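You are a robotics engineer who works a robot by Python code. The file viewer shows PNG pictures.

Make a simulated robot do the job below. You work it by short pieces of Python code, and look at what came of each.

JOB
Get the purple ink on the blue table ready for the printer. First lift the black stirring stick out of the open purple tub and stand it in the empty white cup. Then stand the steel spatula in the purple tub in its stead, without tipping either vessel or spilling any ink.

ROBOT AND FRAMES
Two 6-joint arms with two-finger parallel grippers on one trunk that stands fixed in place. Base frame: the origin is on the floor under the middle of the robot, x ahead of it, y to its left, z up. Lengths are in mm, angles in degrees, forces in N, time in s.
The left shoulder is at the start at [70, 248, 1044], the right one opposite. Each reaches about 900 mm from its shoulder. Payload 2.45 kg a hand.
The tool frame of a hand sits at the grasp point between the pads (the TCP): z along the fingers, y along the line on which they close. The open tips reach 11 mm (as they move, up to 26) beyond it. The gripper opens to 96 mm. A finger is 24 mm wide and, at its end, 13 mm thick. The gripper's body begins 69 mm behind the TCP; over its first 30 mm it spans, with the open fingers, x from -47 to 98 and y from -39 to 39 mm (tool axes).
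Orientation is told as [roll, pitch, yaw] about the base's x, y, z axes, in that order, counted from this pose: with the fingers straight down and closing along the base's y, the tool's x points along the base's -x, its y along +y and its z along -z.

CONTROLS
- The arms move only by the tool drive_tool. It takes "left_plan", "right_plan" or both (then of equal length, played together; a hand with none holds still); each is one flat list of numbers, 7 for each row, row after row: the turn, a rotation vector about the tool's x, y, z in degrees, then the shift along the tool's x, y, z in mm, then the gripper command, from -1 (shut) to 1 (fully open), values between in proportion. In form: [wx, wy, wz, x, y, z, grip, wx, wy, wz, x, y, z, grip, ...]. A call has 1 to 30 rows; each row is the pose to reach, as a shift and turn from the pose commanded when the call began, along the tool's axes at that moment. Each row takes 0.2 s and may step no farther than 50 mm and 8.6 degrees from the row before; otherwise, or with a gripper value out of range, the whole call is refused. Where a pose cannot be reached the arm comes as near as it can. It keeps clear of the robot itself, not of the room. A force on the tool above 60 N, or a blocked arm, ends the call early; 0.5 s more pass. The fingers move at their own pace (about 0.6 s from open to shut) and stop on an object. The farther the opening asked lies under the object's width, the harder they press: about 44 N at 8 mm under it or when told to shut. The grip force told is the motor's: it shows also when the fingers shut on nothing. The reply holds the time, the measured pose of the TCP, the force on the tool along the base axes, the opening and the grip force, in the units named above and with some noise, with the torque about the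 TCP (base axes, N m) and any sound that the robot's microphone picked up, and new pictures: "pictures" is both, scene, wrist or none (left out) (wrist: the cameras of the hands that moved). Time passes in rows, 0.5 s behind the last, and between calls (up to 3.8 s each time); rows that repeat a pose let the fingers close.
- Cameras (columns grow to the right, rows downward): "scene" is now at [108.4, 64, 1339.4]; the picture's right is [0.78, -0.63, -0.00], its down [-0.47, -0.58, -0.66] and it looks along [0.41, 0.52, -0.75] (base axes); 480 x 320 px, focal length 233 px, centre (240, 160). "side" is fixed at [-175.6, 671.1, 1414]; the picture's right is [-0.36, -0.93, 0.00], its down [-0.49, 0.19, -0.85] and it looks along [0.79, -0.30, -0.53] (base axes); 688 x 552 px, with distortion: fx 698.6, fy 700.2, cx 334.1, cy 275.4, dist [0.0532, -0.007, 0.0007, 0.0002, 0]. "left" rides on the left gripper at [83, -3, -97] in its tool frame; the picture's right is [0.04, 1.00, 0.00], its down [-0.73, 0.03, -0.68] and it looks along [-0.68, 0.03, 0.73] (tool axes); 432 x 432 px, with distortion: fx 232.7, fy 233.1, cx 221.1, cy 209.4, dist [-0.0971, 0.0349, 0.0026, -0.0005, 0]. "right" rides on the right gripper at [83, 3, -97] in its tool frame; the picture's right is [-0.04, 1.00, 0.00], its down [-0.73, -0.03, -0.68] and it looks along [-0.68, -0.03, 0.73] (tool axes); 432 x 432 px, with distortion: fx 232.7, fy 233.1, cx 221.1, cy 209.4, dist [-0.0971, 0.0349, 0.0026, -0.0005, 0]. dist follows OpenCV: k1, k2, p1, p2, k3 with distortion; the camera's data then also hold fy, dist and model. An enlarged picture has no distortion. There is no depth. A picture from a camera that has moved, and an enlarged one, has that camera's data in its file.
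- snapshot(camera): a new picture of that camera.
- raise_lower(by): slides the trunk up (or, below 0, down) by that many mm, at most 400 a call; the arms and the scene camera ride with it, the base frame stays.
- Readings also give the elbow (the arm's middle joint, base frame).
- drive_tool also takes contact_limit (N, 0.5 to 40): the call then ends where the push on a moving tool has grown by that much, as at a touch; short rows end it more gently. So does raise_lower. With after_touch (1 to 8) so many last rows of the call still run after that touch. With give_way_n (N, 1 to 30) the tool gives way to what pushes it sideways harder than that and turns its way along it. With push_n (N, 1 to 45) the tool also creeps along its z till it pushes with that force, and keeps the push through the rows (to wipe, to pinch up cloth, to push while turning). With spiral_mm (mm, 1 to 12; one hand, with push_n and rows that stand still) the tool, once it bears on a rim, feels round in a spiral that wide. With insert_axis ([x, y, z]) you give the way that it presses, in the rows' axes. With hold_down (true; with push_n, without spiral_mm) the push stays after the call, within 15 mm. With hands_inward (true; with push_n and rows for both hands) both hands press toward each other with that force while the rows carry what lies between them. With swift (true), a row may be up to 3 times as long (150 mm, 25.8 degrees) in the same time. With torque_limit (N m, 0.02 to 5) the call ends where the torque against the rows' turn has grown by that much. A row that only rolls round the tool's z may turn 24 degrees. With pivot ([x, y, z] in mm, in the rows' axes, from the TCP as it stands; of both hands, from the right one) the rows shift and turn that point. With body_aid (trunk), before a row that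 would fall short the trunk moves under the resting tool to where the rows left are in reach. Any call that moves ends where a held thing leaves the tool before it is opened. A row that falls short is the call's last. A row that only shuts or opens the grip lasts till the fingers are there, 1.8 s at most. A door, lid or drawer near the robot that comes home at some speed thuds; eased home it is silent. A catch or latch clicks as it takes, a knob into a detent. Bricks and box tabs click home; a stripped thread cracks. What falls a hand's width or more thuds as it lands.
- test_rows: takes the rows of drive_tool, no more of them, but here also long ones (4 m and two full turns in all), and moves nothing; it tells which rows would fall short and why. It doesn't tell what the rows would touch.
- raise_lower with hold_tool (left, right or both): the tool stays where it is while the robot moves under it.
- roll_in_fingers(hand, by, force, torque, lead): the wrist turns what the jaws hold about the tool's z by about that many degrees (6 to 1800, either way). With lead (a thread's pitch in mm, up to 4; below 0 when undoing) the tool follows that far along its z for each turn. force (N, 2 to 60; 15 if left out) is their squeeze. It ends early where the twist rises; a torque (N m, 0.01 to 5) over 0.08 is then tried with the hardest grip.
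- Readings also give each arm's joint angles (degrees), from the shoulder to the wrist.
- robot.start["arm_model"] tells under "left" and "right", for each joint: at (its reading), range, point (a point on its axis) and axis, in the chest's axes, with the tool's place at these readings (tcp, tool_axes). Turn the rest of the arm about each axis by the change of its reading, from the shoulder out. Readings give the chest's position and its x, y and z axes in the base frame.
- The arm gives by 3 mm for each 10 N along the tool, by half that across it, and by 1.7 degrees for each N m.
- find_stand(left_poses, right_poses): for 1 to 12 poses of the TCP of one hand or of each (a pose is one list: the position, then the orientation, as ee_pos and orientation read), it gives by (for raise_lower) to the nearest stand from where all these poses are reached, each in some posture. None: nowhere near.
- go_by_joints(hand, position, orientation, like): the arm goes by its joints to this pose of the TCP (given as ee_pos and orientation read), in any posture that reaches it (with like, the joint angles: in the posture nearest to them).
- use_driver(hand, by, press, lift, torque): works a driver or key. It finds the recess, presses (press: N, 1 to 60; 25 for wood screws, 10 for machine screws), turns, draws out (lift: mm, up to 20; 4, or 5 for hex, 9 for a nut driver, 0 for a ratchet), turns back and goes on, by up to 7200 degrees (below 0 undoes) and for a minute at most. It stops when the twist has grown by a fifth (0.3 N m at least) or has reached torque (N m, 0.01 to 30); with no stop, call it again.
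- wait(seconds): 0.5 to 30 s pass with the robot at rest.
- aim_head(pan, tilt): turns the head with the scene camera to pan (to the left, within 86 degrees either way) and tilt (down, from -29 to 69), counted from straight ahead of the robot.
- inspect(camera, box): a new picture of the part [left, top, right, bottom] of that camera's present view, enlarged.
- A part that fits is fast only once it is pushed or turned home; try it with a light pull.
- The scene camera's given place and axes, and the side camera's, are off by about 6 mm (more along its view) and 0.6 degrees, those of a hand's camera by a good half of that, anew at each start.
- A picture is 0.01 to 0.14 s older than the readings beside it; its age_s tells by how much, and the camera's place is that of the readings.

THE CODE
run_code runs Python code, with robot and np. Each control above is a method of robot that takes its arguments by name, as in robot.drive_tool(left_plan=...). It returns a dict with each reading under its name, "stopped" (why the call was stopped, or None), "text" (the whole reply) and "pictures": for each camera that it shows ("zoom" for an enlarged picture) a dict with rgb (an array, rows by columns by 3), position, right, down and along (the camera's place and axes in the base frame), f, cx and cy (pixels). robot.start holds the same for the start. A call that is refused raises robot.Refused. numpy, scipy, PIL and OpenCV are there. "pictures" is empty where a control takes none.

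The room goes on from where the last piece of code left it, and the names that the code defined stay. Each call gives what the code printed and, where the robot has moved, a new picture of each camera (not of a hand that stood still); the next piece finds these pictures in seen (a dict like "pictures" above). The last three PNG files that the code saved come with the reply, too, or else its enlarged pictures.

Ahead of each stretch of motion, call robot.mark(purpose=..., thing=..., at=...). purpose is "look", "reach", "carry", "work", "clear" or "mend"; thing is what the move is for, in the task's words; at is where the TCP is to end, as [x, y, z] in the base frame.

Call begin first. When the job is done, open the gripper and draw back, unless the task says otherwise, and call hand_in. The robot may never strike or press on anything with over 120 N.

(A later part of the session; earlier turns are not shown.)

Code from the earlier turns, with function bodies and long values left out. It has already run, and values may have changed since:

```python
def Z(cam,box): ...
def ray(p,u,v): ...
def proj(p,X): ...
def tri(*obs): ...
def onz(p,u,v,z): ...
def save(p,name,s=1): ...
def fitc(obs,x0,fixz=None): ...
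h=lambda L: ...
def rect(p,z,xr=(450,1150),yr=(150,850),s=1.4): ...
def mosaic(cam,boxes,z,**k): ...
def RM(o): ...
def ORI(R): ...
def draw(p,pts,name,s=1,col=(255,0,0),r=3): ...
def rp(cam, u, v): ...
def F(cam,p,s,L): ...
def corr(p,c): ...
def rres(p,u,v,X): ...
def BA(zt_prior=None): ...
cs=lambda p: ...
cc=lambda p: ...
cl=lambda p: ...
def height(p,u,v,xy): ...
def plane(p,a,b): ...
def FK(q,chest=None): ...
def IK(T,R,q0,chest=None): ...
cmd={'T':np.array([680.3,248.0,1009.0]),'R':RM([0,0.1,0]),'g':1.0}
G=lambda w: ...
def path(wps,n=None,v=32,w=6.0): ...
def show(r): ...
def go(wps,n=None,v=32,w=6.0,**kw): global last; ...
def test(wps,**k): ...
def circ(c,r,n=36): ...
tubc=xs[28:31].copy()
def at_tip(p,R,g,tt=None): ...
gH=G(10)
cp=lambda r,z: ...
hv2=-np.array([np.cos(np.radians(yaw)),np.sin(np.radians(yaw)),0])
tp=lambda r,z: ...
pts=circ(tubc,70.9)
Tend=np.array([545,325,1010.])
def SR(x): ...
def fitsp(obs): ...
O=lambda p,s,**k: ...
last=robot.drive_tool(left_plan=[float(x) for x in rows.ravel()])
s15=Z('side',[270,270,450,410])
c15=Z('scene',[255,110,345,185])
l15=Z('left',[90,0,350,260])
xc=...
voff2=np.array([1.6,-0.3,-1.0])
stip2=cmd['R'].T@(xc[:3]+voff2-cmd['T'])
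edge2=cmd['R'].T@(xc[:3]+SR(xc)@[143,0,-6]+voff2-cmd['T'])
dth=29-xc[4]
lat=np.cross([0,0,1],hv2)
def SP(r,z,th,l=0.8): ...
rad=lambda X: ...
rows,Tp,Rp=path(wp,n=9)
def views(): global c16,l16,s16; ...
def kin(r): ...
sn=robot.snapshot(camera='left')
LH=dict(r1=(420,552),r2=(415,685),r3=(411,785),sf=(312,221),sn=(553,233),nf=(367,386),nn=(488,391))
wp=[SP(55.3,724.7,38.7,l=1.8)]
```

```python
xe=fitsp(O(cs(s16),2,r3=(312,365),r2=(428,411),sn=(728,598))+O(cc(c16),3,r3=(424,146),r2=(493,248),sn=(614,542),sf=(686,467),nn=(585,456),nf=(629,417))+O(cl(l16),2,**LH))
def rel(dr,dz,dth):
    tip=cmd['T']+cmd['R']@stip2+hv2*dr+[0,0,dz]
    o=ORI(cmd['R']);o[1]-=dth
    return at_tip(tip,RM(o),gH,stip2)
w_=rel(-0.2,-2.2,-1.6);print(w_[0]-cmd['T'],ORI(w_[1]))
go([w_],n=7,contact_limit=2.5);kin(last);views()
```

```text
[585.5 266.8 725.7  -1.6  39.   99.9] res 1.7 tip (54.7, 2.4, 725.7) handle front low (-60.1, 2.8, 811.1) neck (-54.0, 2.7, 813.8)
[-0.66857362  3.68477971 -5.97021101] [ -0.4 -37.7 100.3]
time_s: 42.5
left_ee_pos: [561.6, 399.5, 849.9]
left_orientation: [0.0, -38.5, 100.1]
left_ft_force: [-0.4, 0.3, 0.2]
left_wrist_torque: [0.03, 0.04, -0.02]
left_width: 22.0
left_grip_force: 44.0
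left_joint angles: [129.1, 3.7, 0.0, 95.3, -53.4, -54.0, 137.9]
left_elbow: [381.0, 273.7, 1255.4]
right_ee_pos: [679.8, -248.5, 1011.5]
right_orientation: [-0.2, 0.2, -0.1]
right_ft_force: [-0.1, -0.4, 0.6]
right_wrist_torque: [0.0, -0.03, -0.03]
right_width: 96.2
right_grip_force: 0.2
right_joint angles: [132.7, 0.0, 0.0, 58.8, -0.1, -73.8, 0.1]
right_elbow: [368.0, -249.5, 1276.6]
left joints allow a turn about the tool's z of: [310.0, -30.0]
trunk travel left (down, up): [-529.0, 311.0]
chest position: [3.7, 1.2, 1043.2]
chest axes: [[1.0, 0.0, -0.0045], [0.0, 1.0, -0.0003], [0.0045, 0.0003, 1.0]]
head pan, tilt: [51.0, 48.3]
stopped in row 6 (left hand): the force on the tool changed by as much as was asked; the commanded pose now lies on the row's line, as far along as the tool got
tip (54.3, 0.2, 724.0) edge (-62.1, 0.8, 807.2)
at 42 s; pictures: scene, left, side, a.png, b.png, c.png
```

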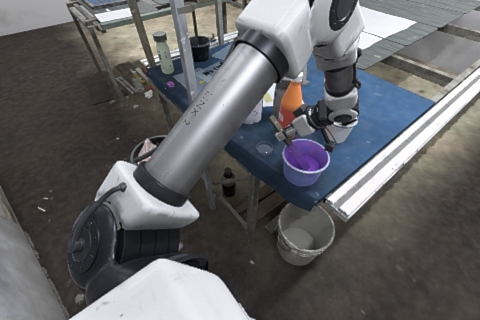

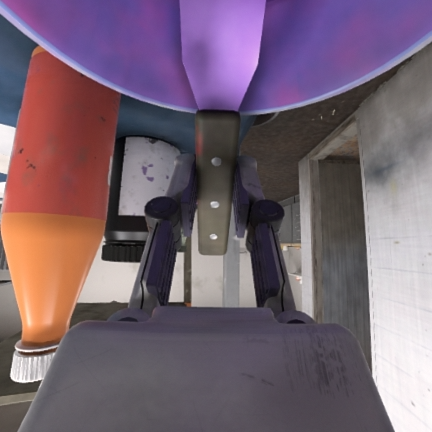

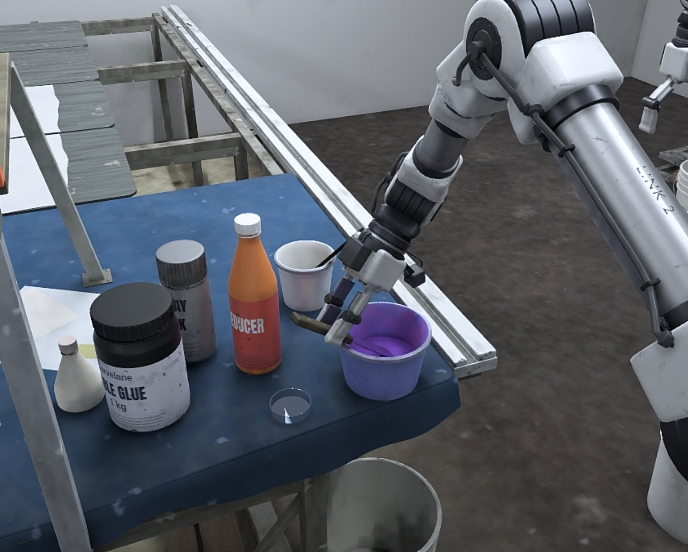

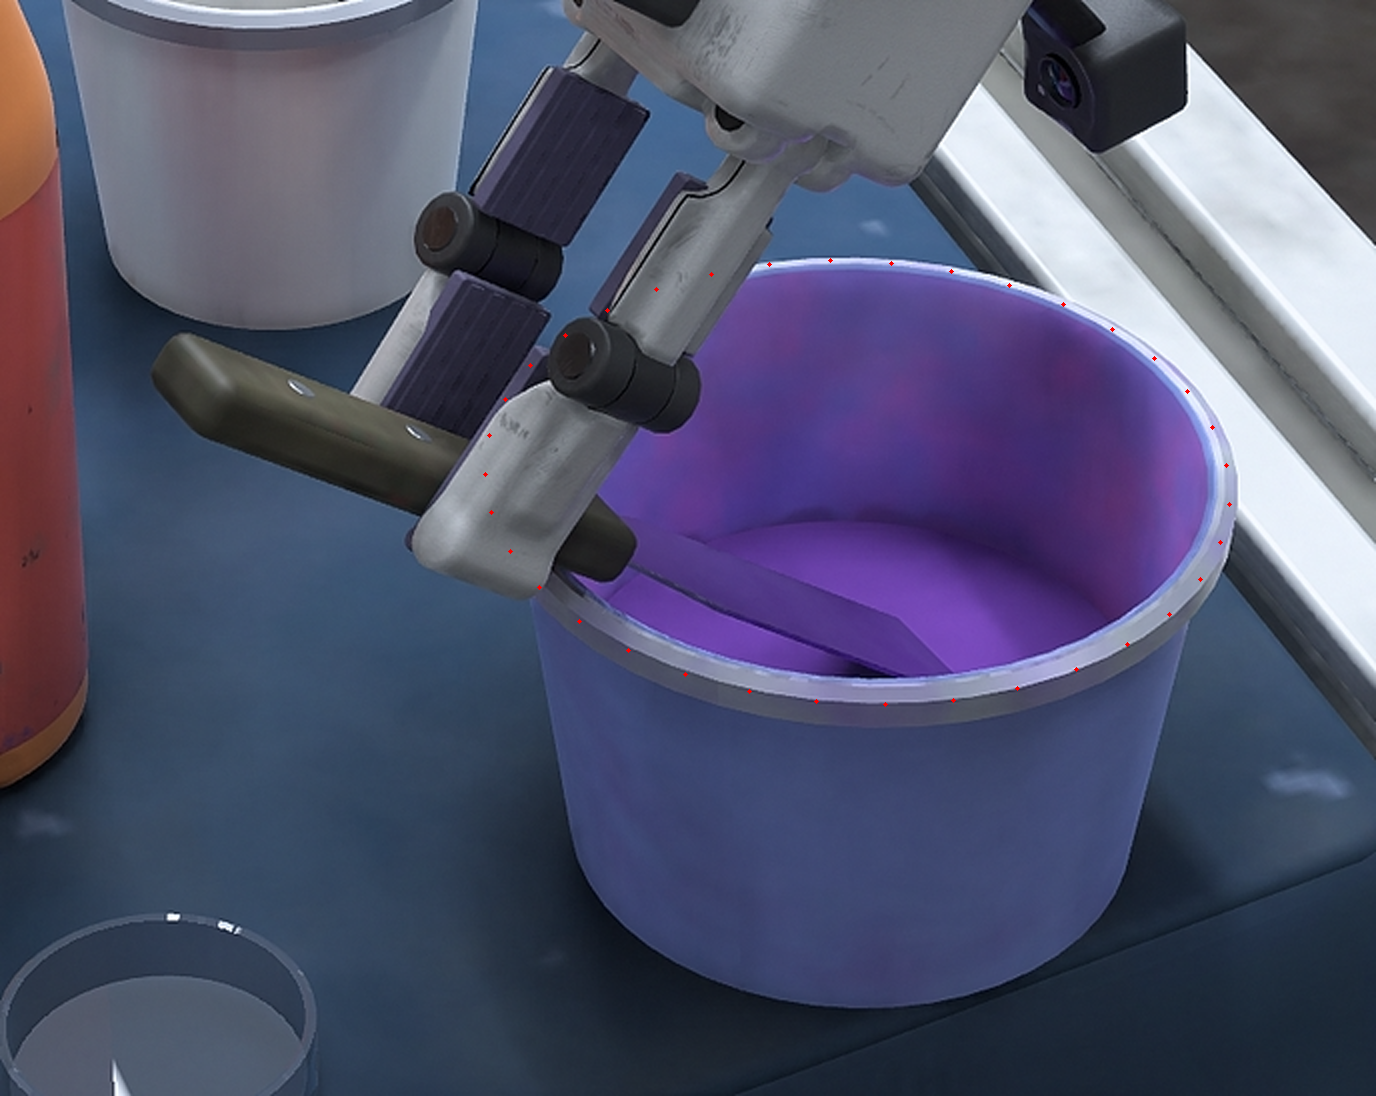

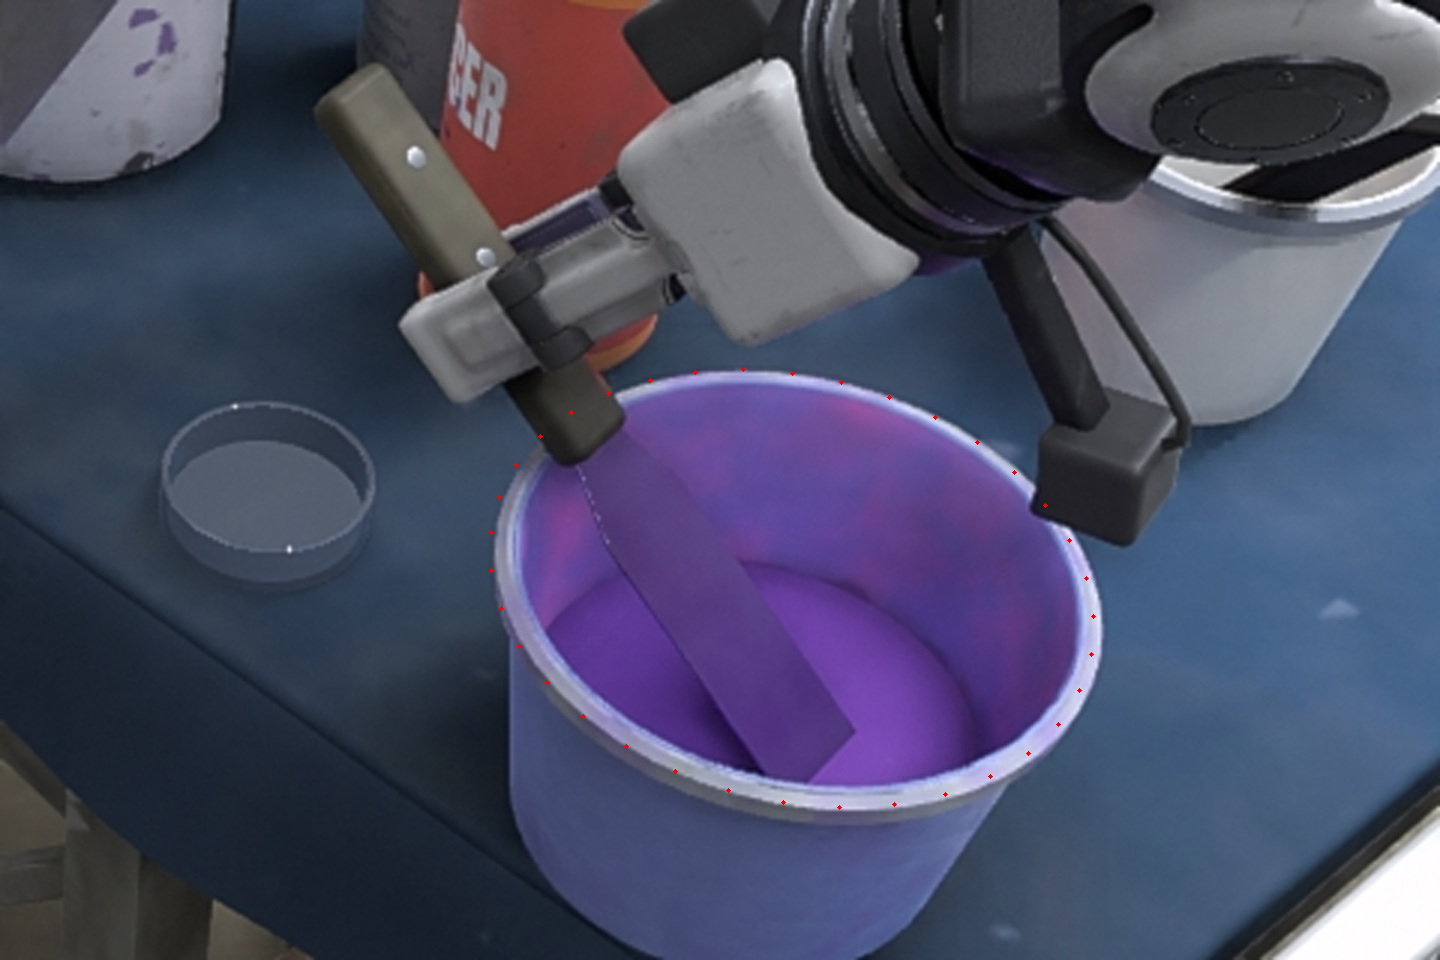

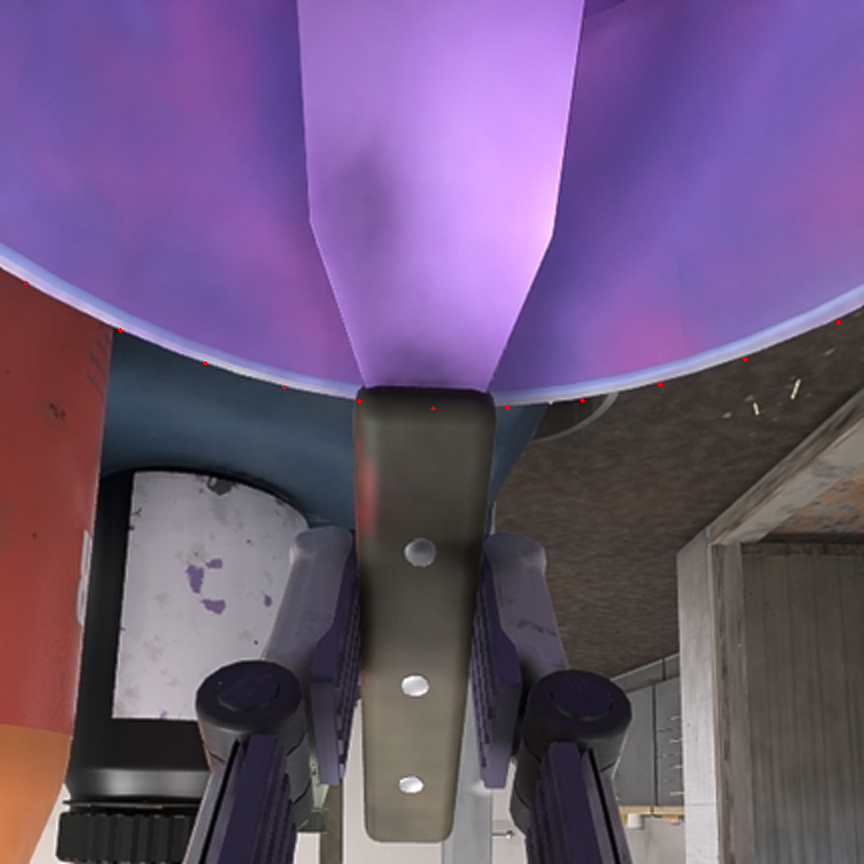

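```python
xf=fitsp(O(cs(s16),2,r3=(301,388),r2=(419,432),sn=(722,613))+O(cc(c16),3,r3=(415,156),r2=(485,257),sn=(607,548),sf=(678,473),nn=(577,463),nf=(621,424))+O(cl(l16),2,**LH))
s17=Z('side',[300,300,414,391]);c17=Z('scene',[255,118,335,171])
def crop(p,box,s):
    q=dict(p);x0,y0,x1,y1=box;q['rgb']=np.ascontiguousarray(p['rgb'][y0:y1,x0:x1]);q['cx']=p['cx']-x0;q['cy']=p['cy']-y0
    q['rgb']=np.clip((q['rgb']/255.)**0.7*255,0,255).astype(np.uint8);return q
tc=tubc+hv2*1.3
mp=[xf[:3]+SR(xf)@[143,y,-6] for y in(-11,11)]+[tc+r*(-hv2*np.cos(a)+lat*np.sin(a)) for r in(64.5,70.9) for a in np.radians(np.arange(-30,31,10))]
draw(crop(cs(s17),(200,200,380,340),1),mp,'a.png',6,r=3);draw(crop(cc(c17),(150,100,290,210),1),mp,'b.png',7,r=3)
```

```text
[583.9 266.6 724.6  -1.4  38.2  99.6] res 1.5 tip (54.6, 0.8, 724.6) handle front low (-61.5, 1.7, 808.2) neck (-55.4, 1.5, 811.1)
at 42 s; pictures: a.png, b.png
```

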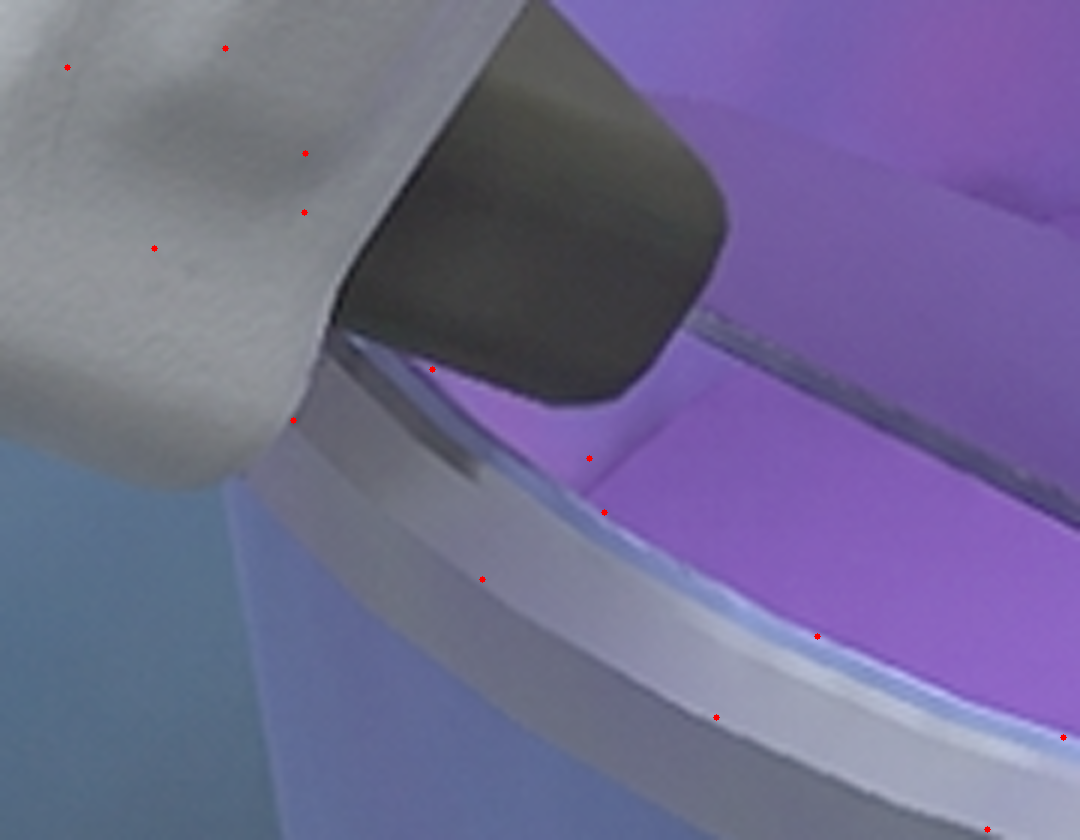

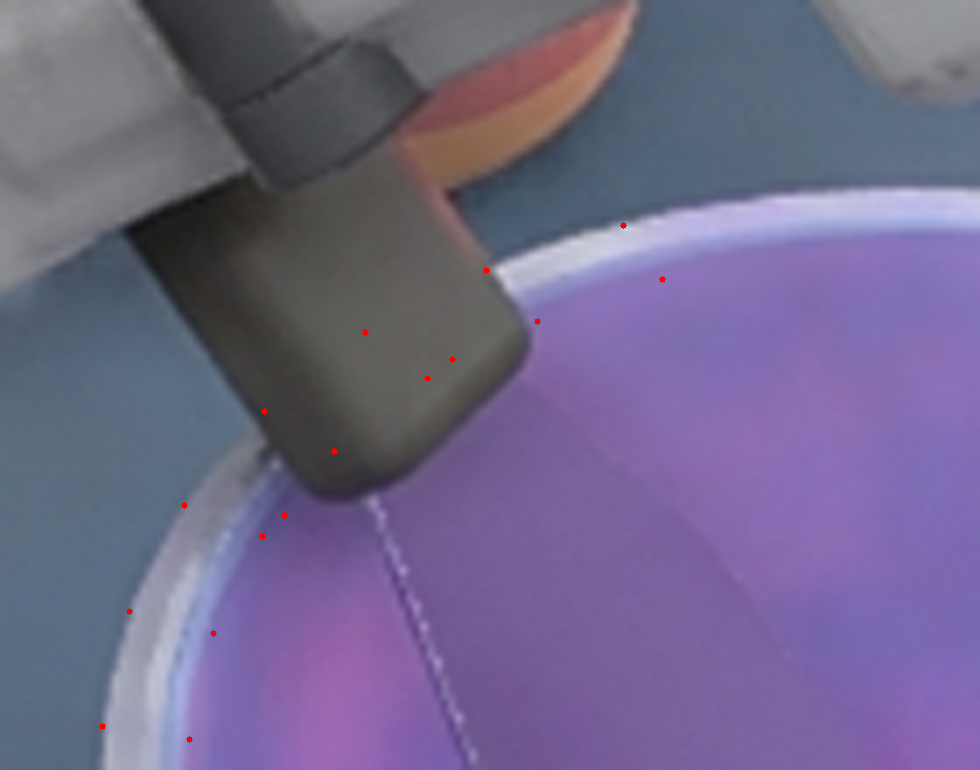

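```python
w_=rel(0.2,0.0,-1.6);print(w_[0]-cmd['T'],ORI(w_[1]))
go([w_],n=7,contact_limit=3.0);kin(last)
s16=Z('side',[270,270,450,410]);draw(cs(s16),pts,'c.png',2,r=2)
s17=Z('side',[300,300,414,391]);c17=Z('scene',[255,118,335,171])
draw(crop(cs(s17),(200,200,380,340),1),mp[2:],'a.png',6,r=3);draw(crop(cc(c17),(150,100,290,210),1),mp[2:],'b.png',7,r=3)
```

```text
[-0.57763266  3.24082076 -3.8193876 ] [ -0.  -36.9 100.1]
time_s: 43.9
left_ee_pos: [561.0, 400.9, 850.2]
left_orientation: [0.0, -38.0, 99.9]
left_ft_force: [-0.2, 1.3, 0.4]
left_wrist_torque: [0.32, 0.03, 0.02]
left_width: 22.0
left_grip_force: 44.4
left_joint angles: [129.2, 4.1, 0.0, 95.4, -53.3, -53.7, 137.4]
left_elbow: [381.3, 275.3, 1258.8]
right_ee_pos: [679.8, -248.6, 1011.6]
right_orientation: [-0.2, 0.2, -0.1]
right_ft_force: [0.9, 0.0, 0.5]
right_wrist_torque: [0.0, 0.03, -0.02]
right_width: 96.2
right_grip_force: 0.0
right_joint angles: [132.7, 0.0, 0.0, 58.8, -0.1, -73.8, 0.1]
right_elbow: [368.0, -249.5, 1276.6]
left joints allow a turn about the tool's z of: [310.0, -30.0]
trunk travel left (down, up): [-529.0, 311.0]
chest position: [3.7, 1.3, 1043.1]
chest axes: [[1.0, 0.0, -0.0045], [0.0, 1.0, -0.0004], [0.0045, 0.0004, 1.0]]
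head pan, tilt: [51.0, 48.3]
stopped in row 4 (left hand): the force on the tool changed by as much as was asked; the commanded pose now lies on the row's line, as far along as the tool got
tip (54.0, -0.6, 725.4) edge (-63.2, 0.4, 807.7)
at 44 s; pictures: scene, side, c.png, a.png, b.png
```

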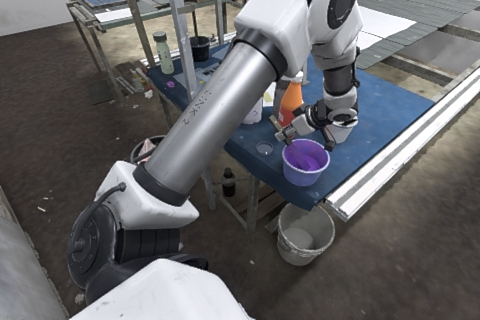

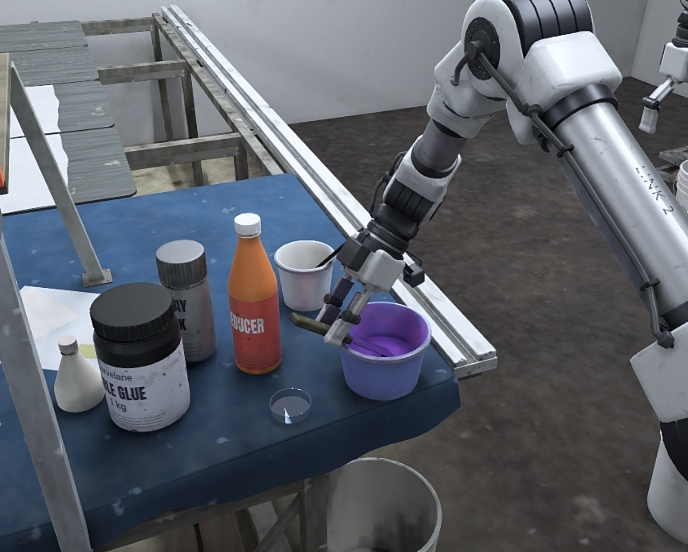

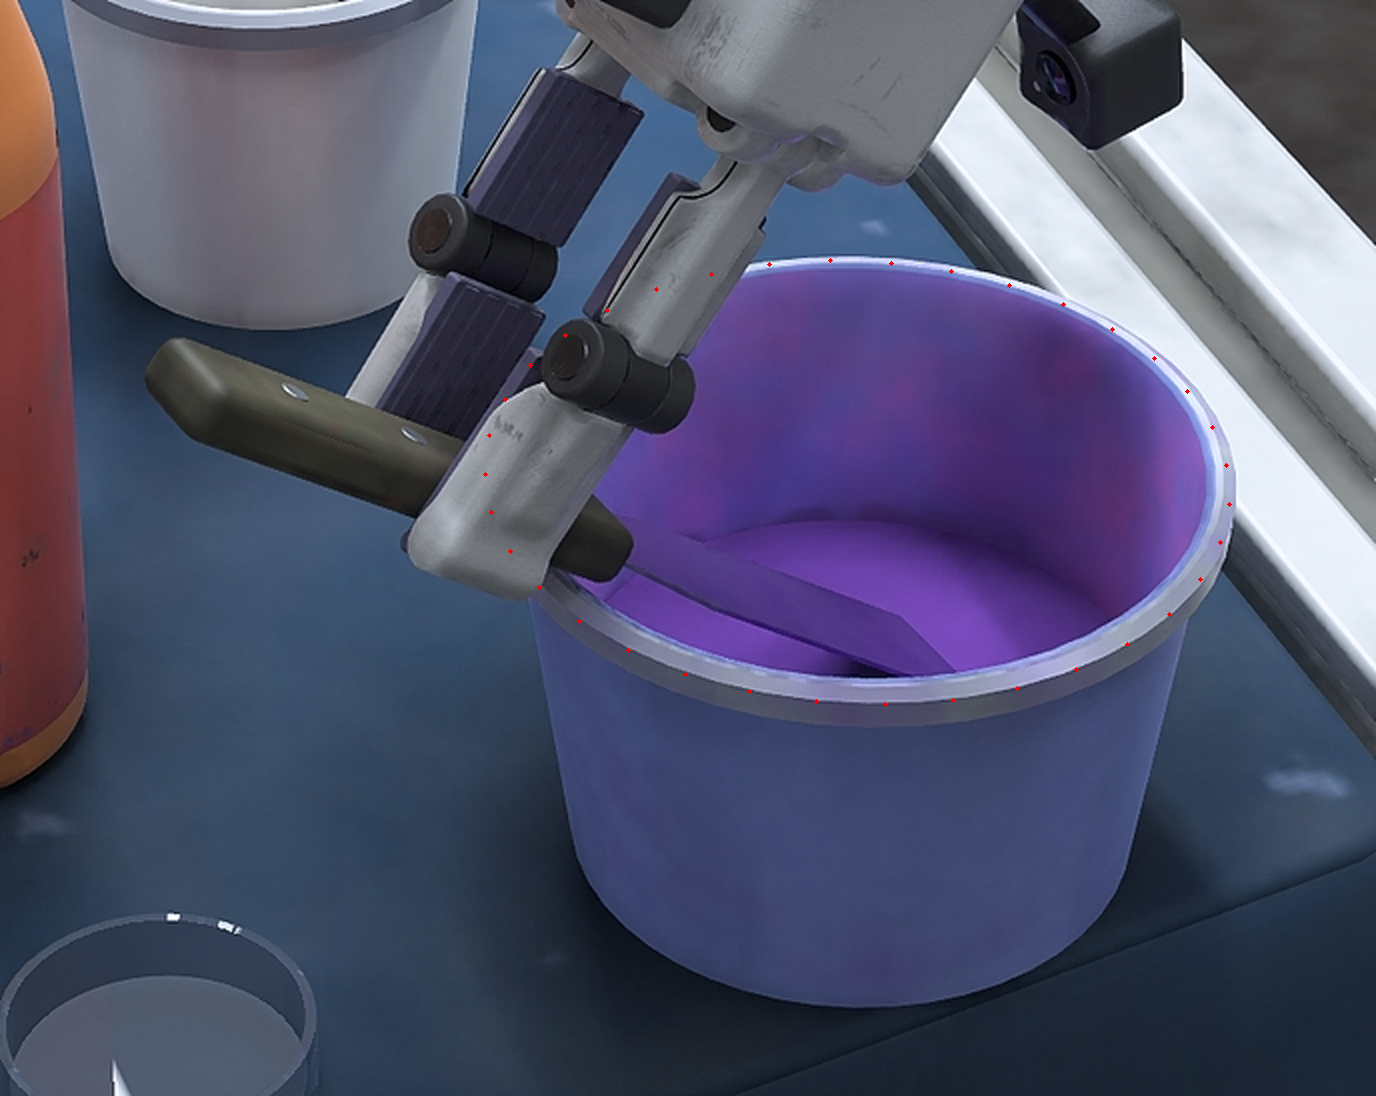

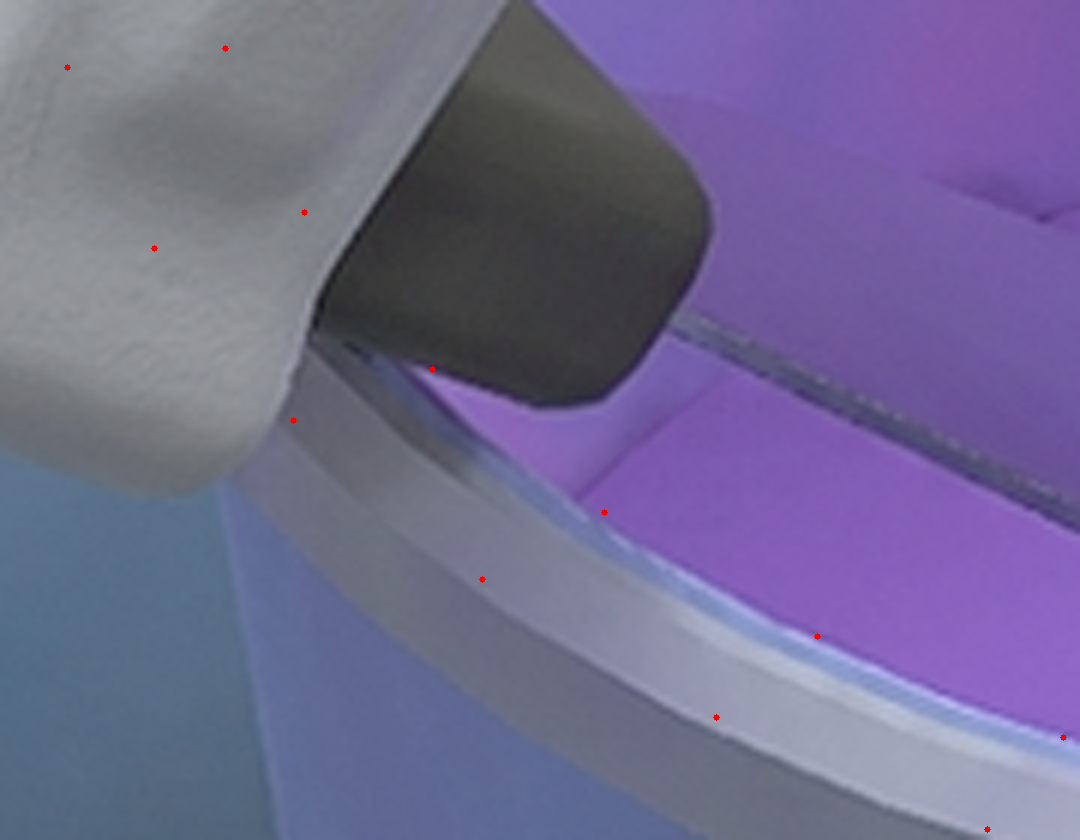

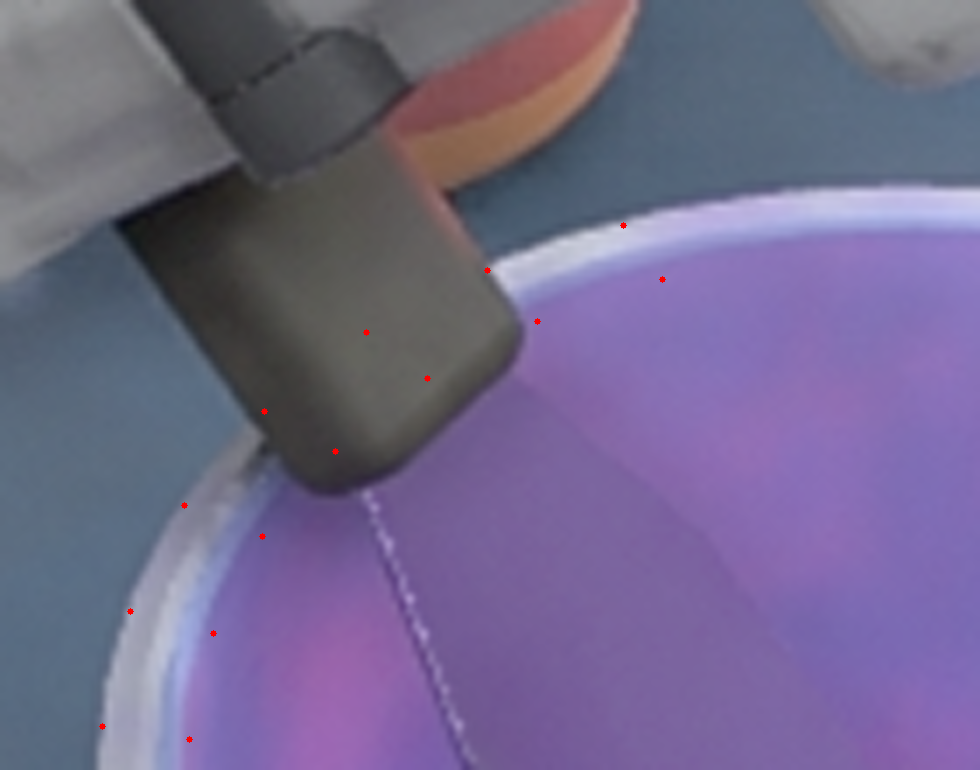

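```python
robot.mark(purpose='clear',thing='steel spatula',at=[float(x) for x in Tend])
rows=np.vstack([np.r_[np.zeros(6),G(26)],np.r_[np.zeros(6),G(44)]])
last=robot.drive_tool(left_plan=[float(x) for x in rows.ravel()]);show(last);cmd['g']=G(44)
views()
```

```text
{'stopped': None, 'time_s': 44.8, 'left_ee_pos': [559.6, 400.0, 848.8], 'left_orientation': [0.4, -37.4, 99.8], 'left_ft_force': [0.6, 0.1, -0.4], 'left_wrist_torque': [-0.01, 0.01, -0.01], 'left_width': 43.7, 'left_grip_force': 0.1, 'left_joint angles': [129.4, 4.3, 0.0, 95.7, -53.0, -53.2, 137.1], 'left_elbow': [378.6, 277.8, 1260.2], 'chest position': [3.9, 1.1, 1043.2]}
at 45 s; pictures: scene, left, side, a.png, b.png, c.png
```

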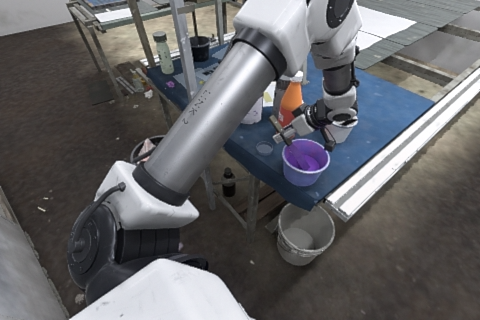

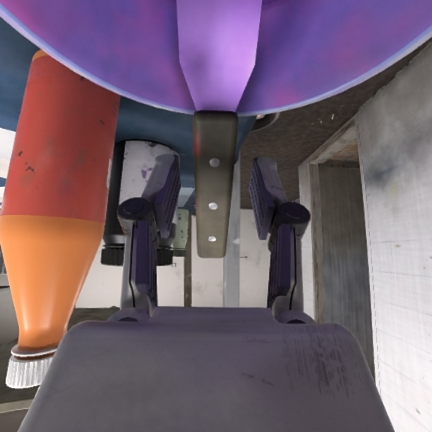

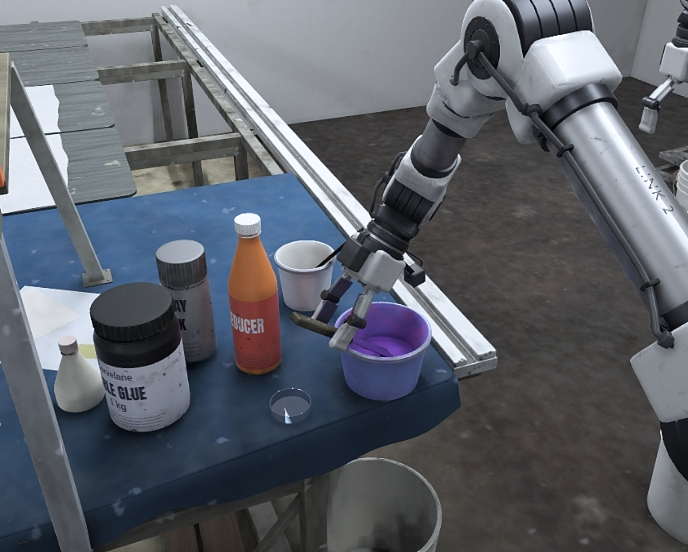

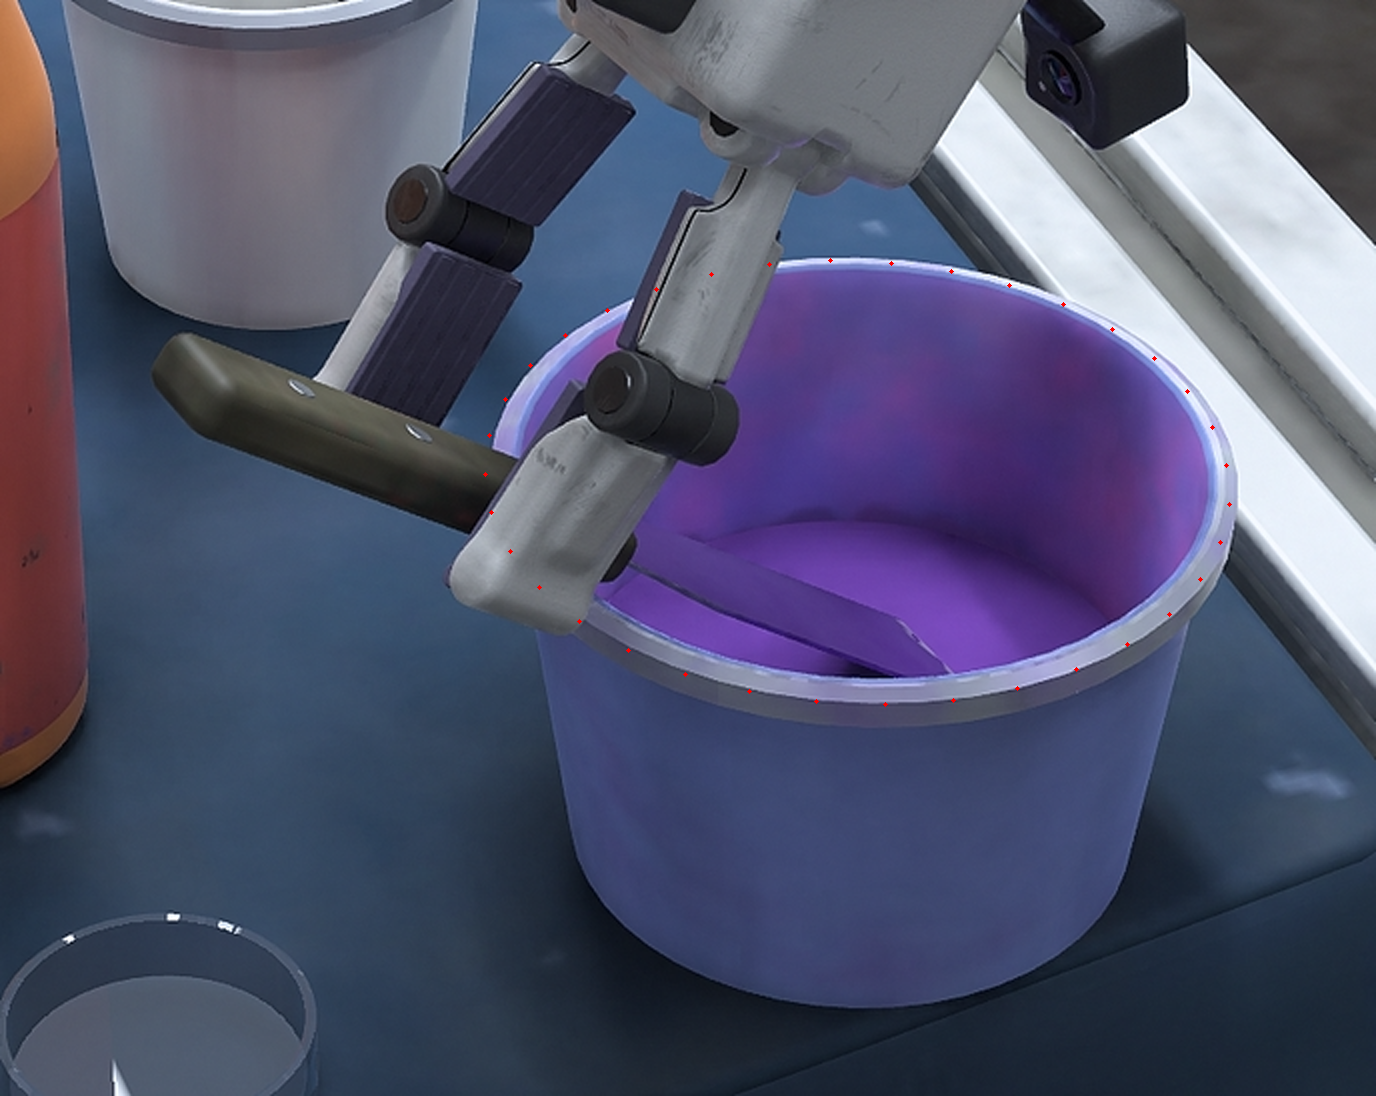

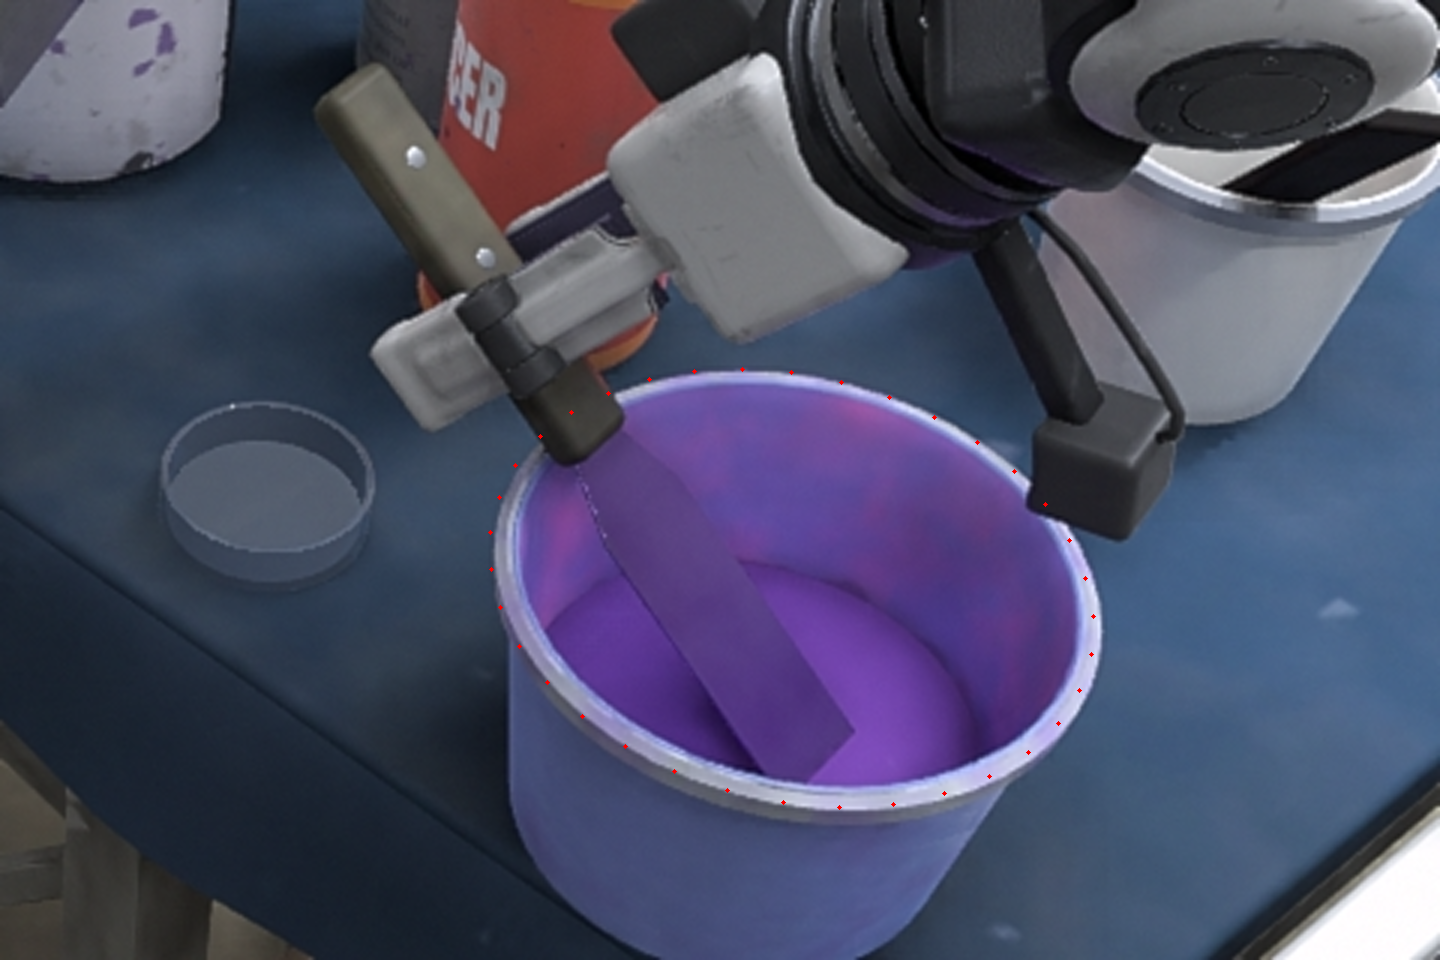

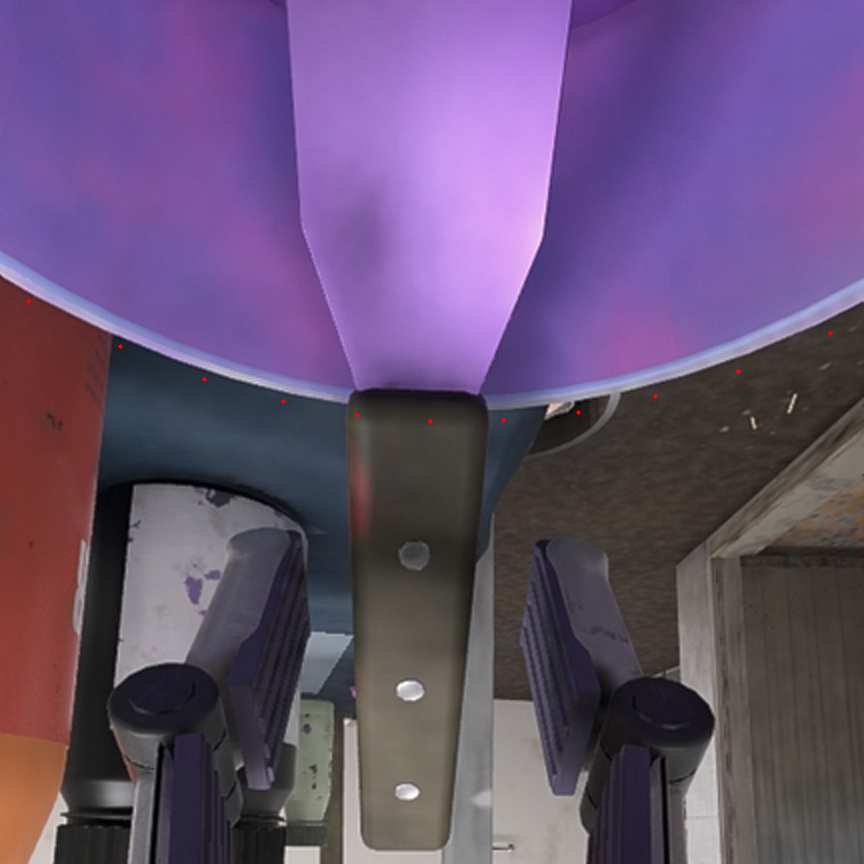

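```python
cmd.update(T=np.array(last['left_ee_pos']),R=RM(last['left_orientation']))
wp=[(cmd['T']-cmd['R'][:,2]*55,cmd['R'],G(62)),(Tend,RM([0,-26,92]),1.0)]
test(wp,n=9)
go(wp,n=9)
s18=Z('side',[270,270,450,410]);c18=Z('scene',[240,85,390,210]);s19=Z('side',[200,190,500,440])
save(s18,'a.png',2);save(c18,'b.png',2.5);save(s19,'c.png',1.5)
```

```text
9 every row is in reach
{'stopped': None, 'time_s': 47.1, 'left_ee_pos': [545.6, 324.7, 1009.7], 'left_orientation': [-0.4, -26.1, 91.9], 'left_ft_force': [0.1, 0.1, -1.1], 'left_wrist_torque': [0.03, -0.02, -0.02], 'left_width': 93.6, 'left_grip_force': 0.1, 'left_joint angles': [151.9, -2.3, 0.0, 98.8, -28.8, -57.3, 109.7], 'left_elbow': [274.8, 230.6, 1361.6], 'chest position': [3.6, 1.0, 1043.2]}
at 47 s; pictures: scene, left, side, a.png, b.png, c.png
```

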